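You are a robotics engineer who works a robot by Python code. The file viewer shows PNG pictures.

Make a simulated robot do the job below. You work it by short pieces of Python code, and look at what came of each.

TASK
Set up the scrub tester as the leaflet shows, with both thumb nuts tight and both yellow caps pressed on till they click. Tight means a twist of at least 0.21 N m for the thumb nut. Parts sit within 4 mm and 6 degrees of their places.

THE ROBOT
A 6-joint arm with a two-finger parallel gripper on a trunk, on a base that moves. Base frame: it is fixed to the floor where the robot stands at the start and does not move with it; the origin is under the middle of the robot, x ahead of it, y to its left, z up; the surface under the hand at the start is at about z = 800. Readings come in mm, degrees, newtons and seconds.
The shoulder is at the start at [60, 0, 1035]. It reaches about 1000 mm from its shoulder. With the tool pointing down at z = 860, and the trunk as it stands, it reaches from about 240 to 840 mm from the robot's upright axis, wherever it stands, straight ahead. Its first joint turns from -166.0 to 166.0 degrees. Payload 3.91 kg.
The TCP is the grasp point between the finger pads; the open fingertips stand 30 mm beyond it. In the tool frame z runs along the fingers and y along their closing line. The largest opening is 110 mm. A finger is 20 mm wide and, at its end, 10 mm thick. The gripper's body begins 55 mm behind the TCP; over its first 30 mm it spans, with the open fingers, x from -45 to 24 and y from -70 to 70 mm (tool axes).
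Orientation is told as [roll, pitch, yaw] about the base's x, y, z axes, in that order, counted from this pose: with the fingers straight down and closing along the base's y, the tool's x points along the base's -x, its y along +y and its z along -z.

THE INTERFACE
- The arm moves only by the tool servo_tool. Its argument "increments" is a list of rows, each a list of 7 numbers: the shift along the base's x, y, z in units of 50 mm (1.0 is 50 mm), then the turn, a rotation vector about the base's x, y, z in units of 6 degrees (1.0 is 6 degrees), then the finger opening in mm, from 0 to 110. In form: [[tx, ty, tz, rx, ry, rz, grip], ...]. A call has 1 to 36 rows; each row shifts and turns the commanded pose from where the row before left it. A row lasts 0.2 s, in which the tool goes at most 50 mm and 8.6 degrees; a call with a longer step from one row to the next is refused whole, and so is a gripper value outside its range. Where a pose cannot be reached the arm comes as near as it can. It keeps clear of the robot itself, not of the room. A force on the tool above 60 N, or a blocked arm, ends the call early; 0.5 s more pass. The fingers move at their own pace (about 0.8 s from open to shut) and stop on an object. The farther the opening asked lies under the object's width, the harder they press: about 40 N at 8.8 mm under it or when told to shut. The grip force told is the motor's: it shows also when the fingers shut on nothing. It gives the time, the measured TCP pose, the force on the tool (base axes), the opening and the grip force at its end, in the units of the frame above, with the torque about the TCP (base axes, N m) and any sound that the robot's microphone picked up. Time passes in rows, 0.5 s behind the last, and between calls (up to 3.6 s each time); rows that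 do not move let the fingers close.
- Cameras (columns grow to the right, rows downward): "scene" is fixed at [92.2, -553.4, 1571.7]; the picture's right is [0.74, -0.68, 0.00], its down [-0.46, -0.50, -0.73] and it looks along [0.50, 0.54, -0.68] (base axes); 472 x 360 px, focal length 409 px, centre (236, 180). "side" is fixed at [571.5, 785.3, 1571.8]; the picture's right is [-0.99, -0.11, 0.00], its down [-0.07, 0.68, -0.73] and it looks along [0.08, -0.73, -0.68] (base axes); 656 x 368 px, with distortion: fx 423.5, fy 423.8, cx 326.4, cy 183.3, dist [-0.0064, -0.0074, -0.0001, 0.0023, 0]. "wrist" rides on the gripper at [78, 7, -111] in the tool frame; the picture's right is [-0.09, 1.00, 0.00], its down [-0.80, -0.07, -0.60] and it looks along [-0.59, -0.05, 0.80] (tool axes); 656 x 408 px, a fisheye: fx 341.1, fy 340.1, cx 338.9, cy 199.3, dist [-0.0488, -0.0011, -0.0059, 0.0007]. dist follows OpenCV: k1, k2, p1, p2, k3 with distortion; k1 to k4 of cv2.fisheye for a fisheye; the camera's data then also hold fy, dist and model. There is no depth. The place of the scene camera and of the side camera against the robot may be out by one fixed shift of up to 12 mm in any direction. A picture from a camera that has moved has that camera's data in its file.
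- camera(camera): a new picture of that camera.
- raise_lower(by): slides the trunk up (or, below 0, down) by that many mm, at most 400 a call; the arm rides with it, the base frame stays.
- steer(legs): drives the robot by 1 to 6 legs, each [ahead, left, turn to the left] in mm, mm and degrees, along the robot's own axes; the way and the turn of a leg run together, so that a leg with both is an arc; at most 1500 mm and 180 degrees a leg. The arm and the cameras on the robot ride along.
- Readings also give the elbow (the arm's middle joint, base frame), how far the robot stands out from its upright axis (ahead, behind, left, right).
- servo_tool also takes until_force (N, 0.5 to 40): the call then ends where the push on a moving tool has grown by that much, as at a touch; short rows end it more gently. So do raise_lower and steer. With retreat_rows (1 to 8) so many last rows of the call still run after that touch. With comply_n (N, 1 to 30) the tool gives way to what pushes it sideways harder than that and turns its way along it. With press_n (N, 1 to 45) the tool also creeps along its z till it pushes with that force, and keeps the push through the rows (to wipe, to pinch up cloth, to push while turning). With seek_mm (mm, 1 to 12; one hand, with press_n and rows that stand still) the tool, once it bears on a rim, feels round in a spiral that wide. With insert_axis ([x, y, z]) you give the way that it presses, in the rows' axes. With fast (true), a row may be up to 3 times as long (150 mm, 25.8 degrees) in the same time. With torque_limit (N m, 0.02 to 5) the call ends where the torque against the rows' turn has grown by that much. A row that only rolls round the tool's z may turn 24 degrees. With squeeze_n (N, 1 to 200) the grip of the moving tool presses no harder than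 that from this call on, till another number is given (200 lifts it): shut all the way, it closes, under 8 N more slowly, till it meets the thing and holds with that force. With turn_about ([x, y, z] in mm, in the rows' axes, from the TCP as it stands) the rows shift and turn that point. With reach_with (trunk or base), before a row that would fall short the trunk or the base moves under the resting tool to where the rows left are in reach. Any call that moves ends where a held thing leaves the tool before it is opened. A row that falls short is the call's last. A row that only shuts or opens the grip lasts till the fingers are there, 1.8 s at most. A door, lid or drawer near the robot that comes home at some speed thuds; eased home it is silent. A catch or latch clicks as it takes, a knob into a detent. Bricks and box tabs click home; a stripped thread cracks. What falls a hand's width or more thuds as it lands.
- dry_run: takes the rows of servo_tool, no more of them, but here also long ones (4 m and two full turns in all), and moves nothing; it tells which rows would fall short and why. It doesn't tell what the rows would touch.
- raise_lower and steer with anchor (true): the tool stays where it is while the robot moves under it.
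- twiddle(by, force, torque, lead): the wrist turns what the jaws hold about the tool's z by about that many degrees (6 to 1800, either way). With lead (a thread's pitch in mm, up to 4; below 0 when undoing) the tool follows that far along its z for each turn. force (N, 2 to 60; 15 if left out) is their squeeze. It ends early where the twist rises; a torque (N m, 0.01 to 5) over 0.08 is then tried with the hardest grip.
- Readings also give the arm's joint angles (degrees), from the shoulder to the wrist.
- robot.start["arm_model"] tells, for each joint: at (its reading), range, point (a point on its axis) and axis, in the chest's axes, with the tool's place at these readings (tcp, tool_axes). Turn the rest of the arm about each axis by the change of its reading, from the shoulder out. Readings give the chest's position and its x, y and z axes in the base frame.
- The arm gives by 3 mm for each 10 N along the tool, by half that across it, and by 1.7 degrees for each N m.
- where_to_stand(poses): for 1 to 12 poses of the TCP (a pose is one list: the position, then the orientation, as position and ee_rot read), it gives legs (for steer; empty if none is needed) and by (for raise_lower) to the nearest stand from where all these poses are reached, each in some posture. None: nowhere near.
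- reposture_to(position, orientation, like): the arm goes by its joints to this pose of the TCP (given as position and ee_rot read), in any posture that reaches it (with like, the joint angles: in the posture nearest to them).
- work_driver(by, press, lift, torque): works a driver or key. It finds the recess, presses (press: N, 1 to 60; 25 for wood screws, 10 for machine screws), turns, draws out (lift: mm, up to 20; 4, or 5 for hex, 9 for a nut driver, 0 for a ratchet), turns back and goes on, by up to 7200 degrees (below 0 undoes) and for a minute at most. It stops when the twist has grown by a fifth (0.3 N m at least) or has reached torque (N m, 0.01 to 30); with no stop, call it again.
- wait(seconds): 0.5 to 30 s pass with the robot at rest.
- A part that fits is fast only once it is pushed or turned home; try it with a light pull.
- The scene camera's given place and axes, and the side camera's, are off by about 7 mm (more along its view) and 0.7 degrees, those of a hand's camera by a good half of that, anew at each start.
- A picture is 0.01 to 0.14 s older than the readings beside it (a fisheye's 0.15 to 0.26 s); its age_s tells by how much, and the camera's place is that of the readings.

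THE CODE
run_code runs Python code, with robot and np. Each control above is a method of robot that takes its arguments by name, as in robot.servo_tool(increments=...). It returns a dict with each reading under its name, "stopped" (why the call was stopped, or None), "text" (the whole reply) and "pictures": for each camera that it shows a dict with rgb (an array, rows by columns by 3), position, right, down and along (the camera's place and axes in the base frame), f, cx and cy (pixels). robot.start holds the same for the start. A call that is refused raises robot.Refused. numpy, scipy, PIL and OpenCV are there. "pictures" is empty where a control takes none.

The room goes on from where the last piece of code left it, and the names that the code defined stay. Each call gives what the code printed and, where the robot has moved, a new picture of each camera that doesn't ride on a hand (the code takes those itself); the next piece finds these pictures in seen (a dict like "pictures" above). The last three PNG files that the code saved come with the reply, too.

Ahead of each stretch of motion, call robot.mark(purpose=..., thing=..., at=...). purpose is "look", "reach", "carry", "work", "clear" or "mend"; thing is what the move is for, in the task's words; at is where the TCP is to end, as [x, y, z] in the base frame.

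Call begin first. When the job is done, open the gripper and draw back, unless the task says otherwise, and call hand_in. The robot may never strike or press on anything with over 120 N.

Request:
begin()

```text
The code runs in /workdir/runs/start0.
time_s: 0.0
position: [511.2, -86.5, 1171.9]
ee_rot: [0.0, 0.1, 0.0]
contact_force: [0.0, 0.4, 0.4]
ft_torque: [-0.04, -0.04, -0.01]
finger_gap: 110.0
finger_force: 0.0
joint angles: [2.6, 19.9, 0.0, 74.8, 0.0, 85.4, -2.6]
elbow: [159.8, -6.4, 1451.8]
trunk travel left (down, up): [-450.0, 90.0]
robot x, y, heading: [2.9, 0.4, 0.3]
stands out: [557.0, 280.0, 280.0, 280.0]
chest position: [0.6, -0.3, 1033.6]
chest axes: [[1.0, 0.0, -0.0008], [0.0, 1.0, 0.0002], [0.0008, -0.0002, 1.0]]
at 0 s; pictures: scene, side
```

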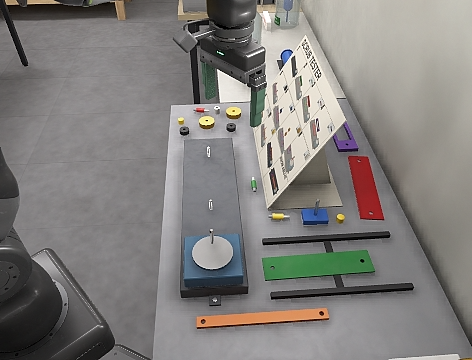

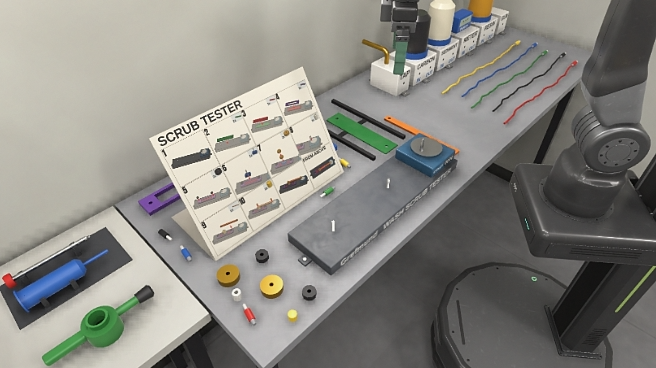

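```python
from PIL import Image
import cv2
print(robot.start.keys())
print(robot.start['arm_model'])
def save(p,name,scale=2,crop=None):
    a=p['rgb'] if isinstance(p,dict) else p
    im=Image.fromarray(np.asarray(a).astype(np.uint8))
    if crop: im=im.crop(crop)
    im=im.resize((int(im.width*scale),int(im.height*scale)),Image.LANCZOS)
    im.save(name)
r=robot.camera(camera='wrist')
print(r['text'])
w0=r['pictures']['wrist']
print({k:v for k,v in w0.items() if k!='rgb'})
S0=robot.start['pictures']
for k in S0: print({a:v for a,v in S0[k].items() if a!='rgb'})
save(w0,'w.png',2); save(S0['scene'],'sc.png',3); save(S0['side'],'si.png',2.5)
```

```text
dict_keys(['stopped', 'text', 'time_s', 'position', 'ee_rot', 'contact_force', 'ft_torque', 'finger_gap', 'finger_force', 'joint angles', 'elbow', 'trunk travel left (down, up)', 'robot x, y, heading', 'stands out', 'chest position', 'chest axes', 'pictures', 'arm_model'])
{'at': [2.57, 19.87, 0.0, 74.77, 0.0, 85.37, -2.57], 'range': [[-164.0, 164.0], [-84.0, 118.0], [0.0, 0.0], [2.0, 152.0], [-164.0, 164.0], [-115.0, 115.0], [-172.0, 172.0]], 'point': [[59.3, 0.1, -179.8], [59.2, 0.2, 0.2], [102.9, -1.8, 121.5], [157.8, -4.2, 421.7], [268.5, -9.2, 362.6], [509.4, -85.2, 343.0], [509.5, -85.2, 273.0]], 'axis': [[0.0008, -0.0002, -1.0], [0.0448, 0.999, -0.0001], [0.0, 0.0, 0.0], [0.0448, 0.999, -0.0001], [0.9958, -0.0447, -0.08], [0.0448, 0.999, -0.0002], [0.0007, -0.0002, -1.0]], 'slides': [False, False, False, False, False, False, False], 'tcp': [509.6, -85.2, 138.0], 'tool_axes': [[-1.0, -0.0001, -0.0007], [-0.0001, 1.0, -0.0002], [0.0007, -0.0002, -1.0]]}
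taken
{'position': array([ 433.2,  -78.1, 1282.5]), 'right': array([ 0.087 ,  0.9962, -0.0011]), 'down': array([ 0.8024, -0.0695,  0.5928]), 'along': array([ 0.5904, -0.0525, -0.8054]), 'f': 341.1, 'cx': 338.9, 'cy': 199.3, 'fy': 340.1, 'dist': array([-0.0488, -0.0011, -0.0059,  0.0007]), 'model': 'fisheye', 'age_s': 0.215}
{'position': array([  92.2, -553.4, 1571.7]), 'right': array([ 0.7361, -0.6768,  0.    ]), 'down': array([-0.461 , -0.5014, -0.7322]), 'along': array([ 0.4956,  0.539 , -0.6811]), 'f': 408.8, 'cx': 236.0, 'cy': 180.0, 'age_s': 0.121}
{'position': array([ 433.2,  -78.1, 1282.5]), 'right': array([ 0.087 ,  0.9962, -0.0011]), 'down': array([ 0.8024, -0.0695,  0.5928]), 'along': array([ 0.5904, -0.0525, -0.8054]), 'f': 341.1, 'cx': 338.9, 'cy': 199.3, 'fy': 340.1, 'dist': array([-0.0488, -0.0011, -0.0059,  0.0007]), 'model': 'fisheye', 'age_s': 0.215}
{'position': array([ 571.5,  785.3, 1571.8]), 'right': array([-0.9944, -0.1053,  0.    ]), 'down': array([-0.0716,  0.6767, -0.7328]), 'along': array([ 0.0771, -0.7287, -0.6805]), 'f': 423.5, 'cx': 326.4, 'cy': 183.3, 'fy': 423.8, 'dist': array([-0.0064, -0.0074, -0.0001,  0.0023,  0.    ]), 'model': 'radial', 'age_s': 0.122}
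at 0 s; pictures: w.png, sc.png, si.png
```

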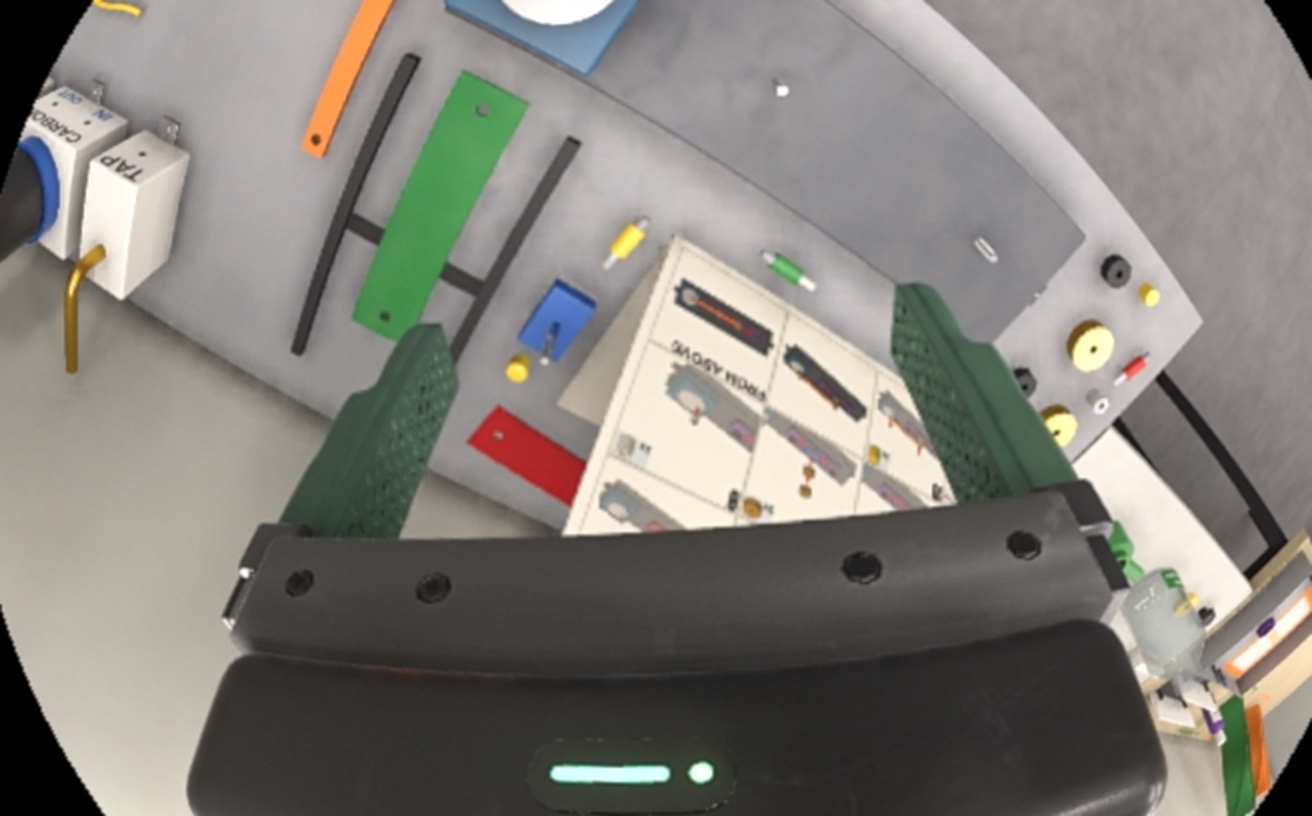

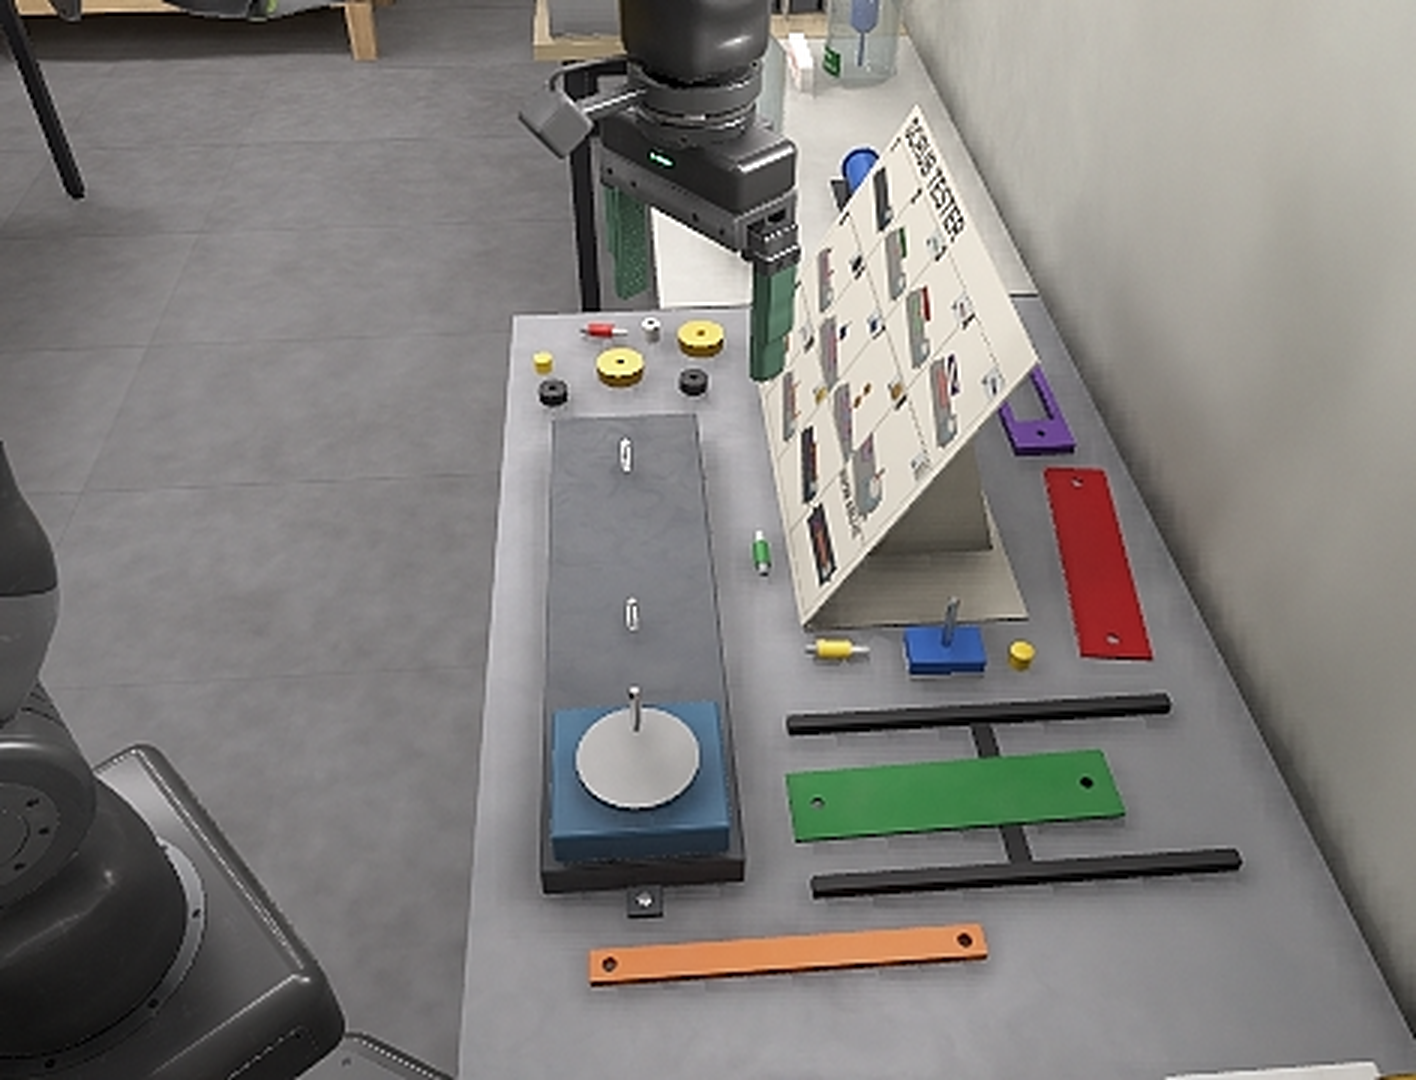

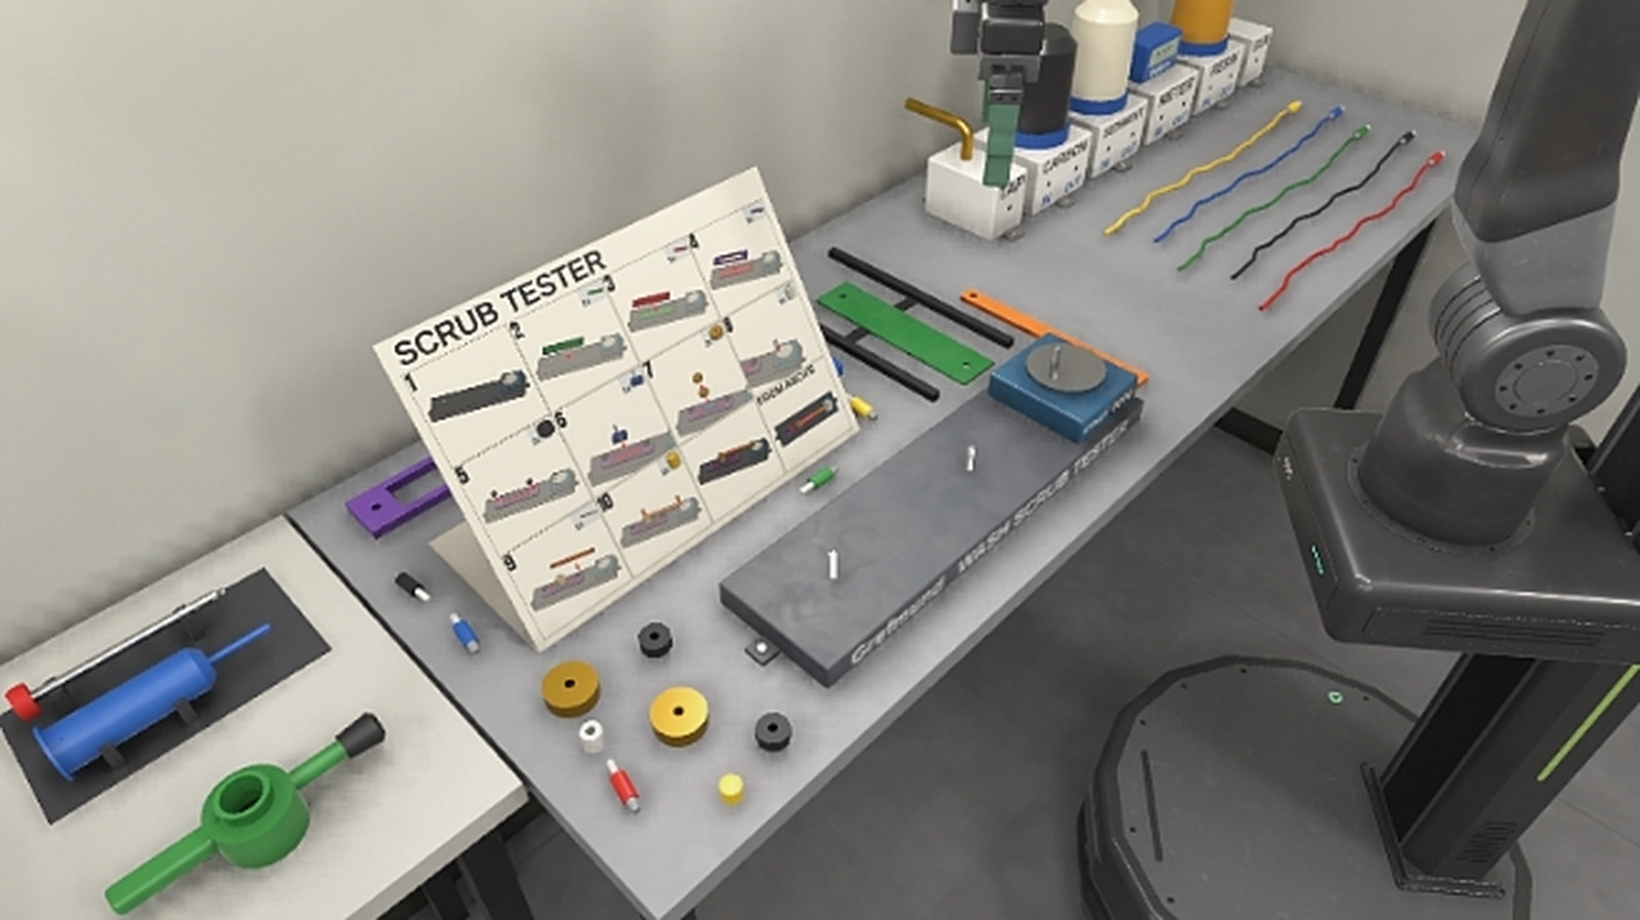

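```python
from scipy.spatial.transform import Rotation as Rot
def K(p): return np.array([[p['f'],0,p['cx']],[0,p.get('fy',p['f']),p['cy']],[0,0,1.]])
def Rm(p):
    M=np.array([p['right'],p['down'],p['along']],float); u,s,v=np.linalg.svd(M); return u@v
def proj(p,X):
    X=np.atleast_2d(np.array(X,float)); c=(X-p['position'])@Rm(p).T
    m=p.get('model')
    if m=='fisheye':
        r=np.hypot(c[:,0],c[:,1]); th=np.arctan2(r,c[:,2]); k=p['dist']
        td=th*(1+k[0]*th**2+k[1]*th**4+k[2]*th**6+k[3]*th**8)
        x=c[:,0]/np.maximum(r,1e-9)*td; y=c[:,1]/np.maximum(r,1e-9)*td
    else:
        x=c[:,0]/c[:,2]; y=c[:,1]/c[:,2]
        if m=='radial':
            k1,k2,p1,p2,k3=p['dist']; r2=x*x+y*y; f=1+k1*r2+k2*r2**2+k3*r2**3
            x,y=x*f+2*p1*x*y+p2*(r2+2*x*x), y*f+p1*(r2+2*y*y)+2*p2*x*y
    return np.stack([p['f']*x+p['cx'],p.get('fy',p['f'])*y+p['cy']],1)
def ray(p,uv):
    uv=np.array(uv,float).reshape(-1,1,2); m=p.get('model')
    if m=='fisheye':
        xd=(uv[:,0,0]-p['cx'])/p['f']; yd=(uv[:,0,1]-p['cy'])/p['fy']; td=np.hypot(xd,yd); th=td.copy(); k=p['dist']
        for i in range(30): th=td/(1+k[0]*th**2+k[1]*th**4+k[2]*th**6+k[3]*th**8)
        s=np.sin(th)/np.maximum(td,1e-9); d=np.stack([xd*s,yd*s,np.cos(th)],1)
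    else:
        n=cv2.undistortPoints(uv,K(p),np.array(p['dist']) if m=='radial' else None).reshape(-1,2)
        d=np.c_[n,np.ones(len(n))]
    d=d@Rm(p); return d/np.linalg.norm(d,axis=1,keepdims=True)
def onz(p,uv,z):
    d=ray(p,uv); t=(z-p['position'][2])/d[:,2]; return np.squeeze(p['position']+d*t[:,None])
def tri(obs):
    A=np.zeros((3,3));b=np.zeros(3)
    for p,uv in obs:
        d=ray(p,uv)[0]; M=np.eye(3)-np.outer(d,d); A+=M; b+=M@p['position']
    X=np.linalg.solve(A,b)
    return X,[np.round(proj(p,X)[0]-uv,1) for p,uv in obs]
def avg(cam,n=8):
    ps=[robot.camera(camera=cam)['pictures'][cam] for i in range(n)]
    q=dict(ps[-1]); q['rgb']=np.mean([p['rgb'].astype(float) for p in ps],0); return q
np.set_printoptions(suppress=True,precision=2,linewidth=160)
si0=avg('side'); sc0=avg('scene'); w0=avg('wrist')
print(np.abs(si0['rgb']-S0['side']['rgb']).mean())
# leaflet corners in side
src=np.float32([[374,347],[756,167],[859,431],[540,651]])/2.5
H=cv2.getPerspectiveTransform(src,np.float32([[0,0],[1600,0],[1600,1150],[0,1150]]))
im=cv2.warpPerspective(si0['rgb'].astype(np.float32),H,(1600,1150),flags=cv2.INTER_LANCZOS4)
save(np.clip(im,0,255),'leaf.png',1)
print(robot.wait.__doc__)
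```

```text
0.8140815203583421
None
at 0 s; pictures: leaf.png
```

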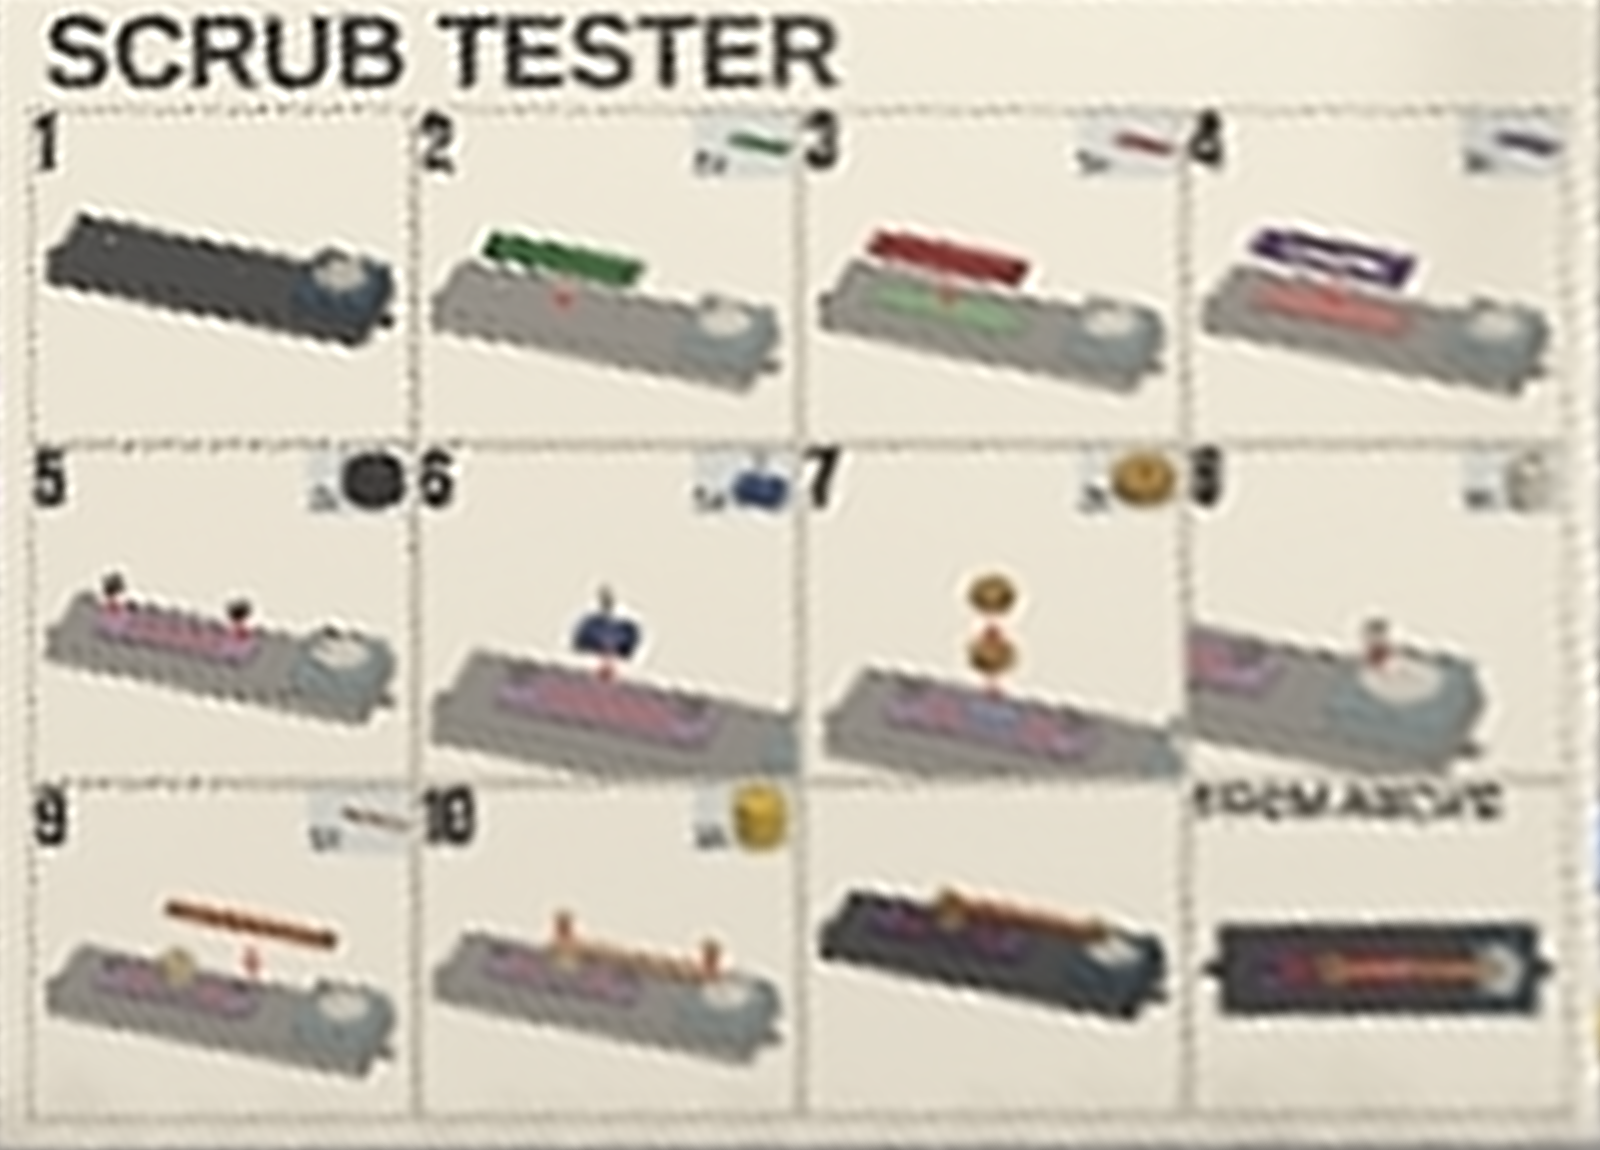

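```python
from PIL import ImageDraw
def zoom(p,name,crop,scale,grid=10,pts=None):
    a=np.clip(p['rgb'],0,255).astype(np.uint8)
    im=Image.fromarray(a).crop(crop); im=im.resize((im.width*scale,im.height*scale),Image.BICUBIC)
    d=ImageDraw.Draw(im)
    x0,y0,x1,y1=crop
    if grid:
        for x in range((x0//grid+1)*grid,x1,grid):
            X=(x-x0+.5)*scale; d.line([X,0,X,8],fill=(255,255,0)); d.text((X+2,8),str(x),fill=(255,255,0))
            for y in range((y0//grid+1)*grid,y1,grid):
                Y=(y-y0+.5)*scale; d.ellipse([X-1,Y-1,X+1,Y+1],fill=(0,255,255))
        for y in range((y0//grid+1)*grid,y1,grid):
            Y=(y-y0+.5)*scale; d.line([0,Y,8,Y],fill=(255,255,0)); d.text((10,Y-5),str(y),fill=(255,255,0))
    if pts is not None:
        for u,v in proj(p,pts):
            X=(u-x0+.5)*scale;Y=(v-y0+.5)*scale; d.line([X-4,Y,X+4,Y],fill=(255,0,255)); d.line([X,Y-4,X,Y+4],fill=(255,0,255))
    im.save(name)
zoom(sc0,'a.png',(170,185,425,340),6)
zoom(sc0,'b.png',(160,95,400,230),6)
zoom(si0,'c.png',(310,85,480,205),9)
```

```text
at 0 s; pictures: a.png, b.png, c.png
```

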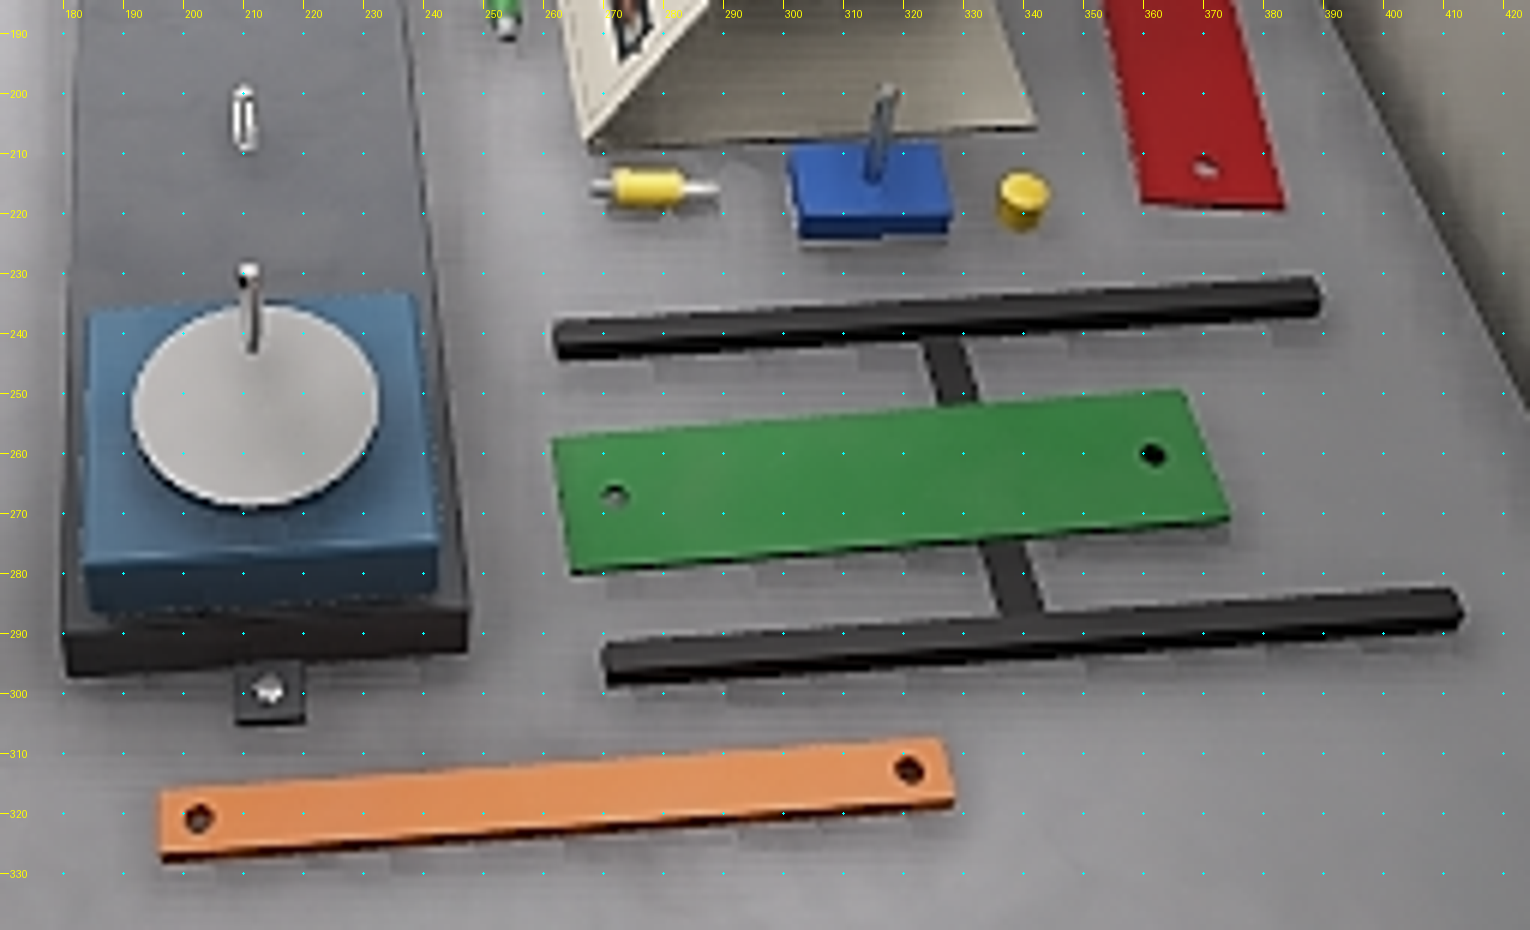

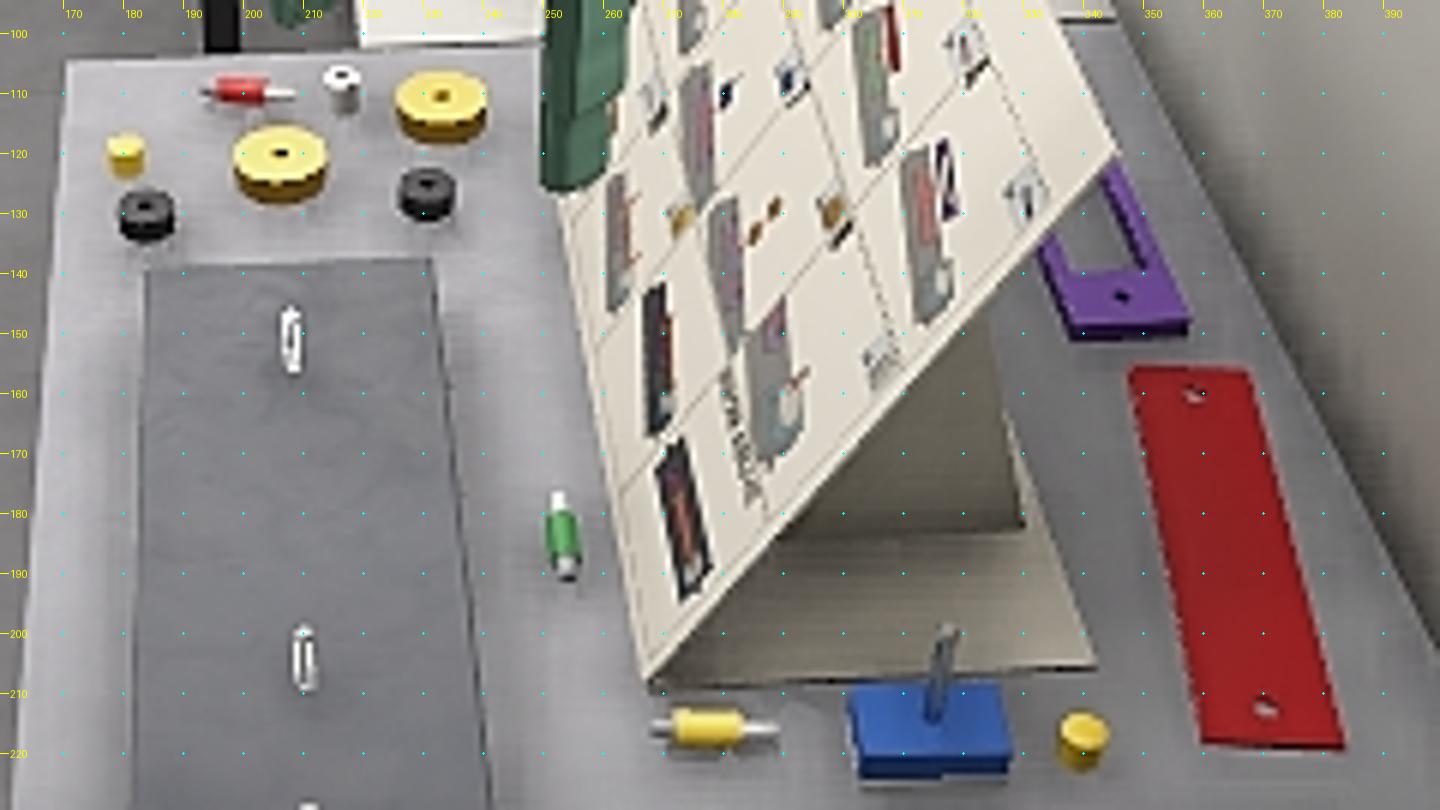

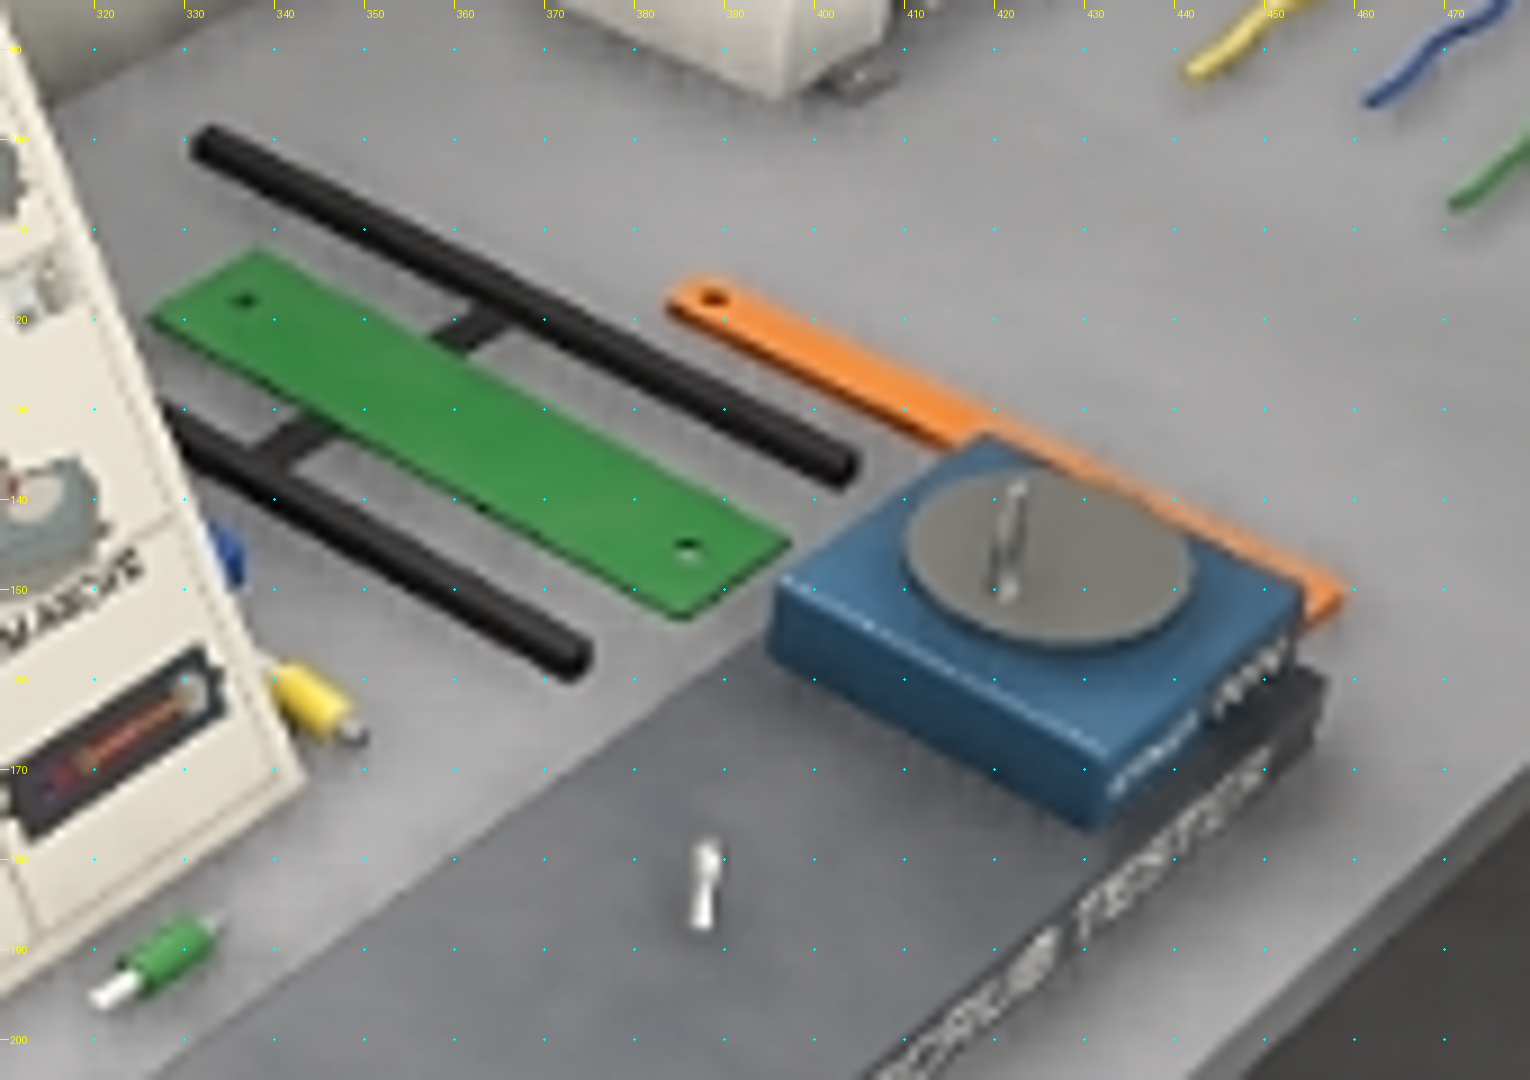

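```python
zoom(si0,'a.png',(125,170,360,340),7)
zoom(w0,'b.png',(130,0,410,260),5)
zoom(w0,'c.png',(370,20,620,240),6)
```

```text
at 0 s; pictures: a.png, b.png, c.png
```

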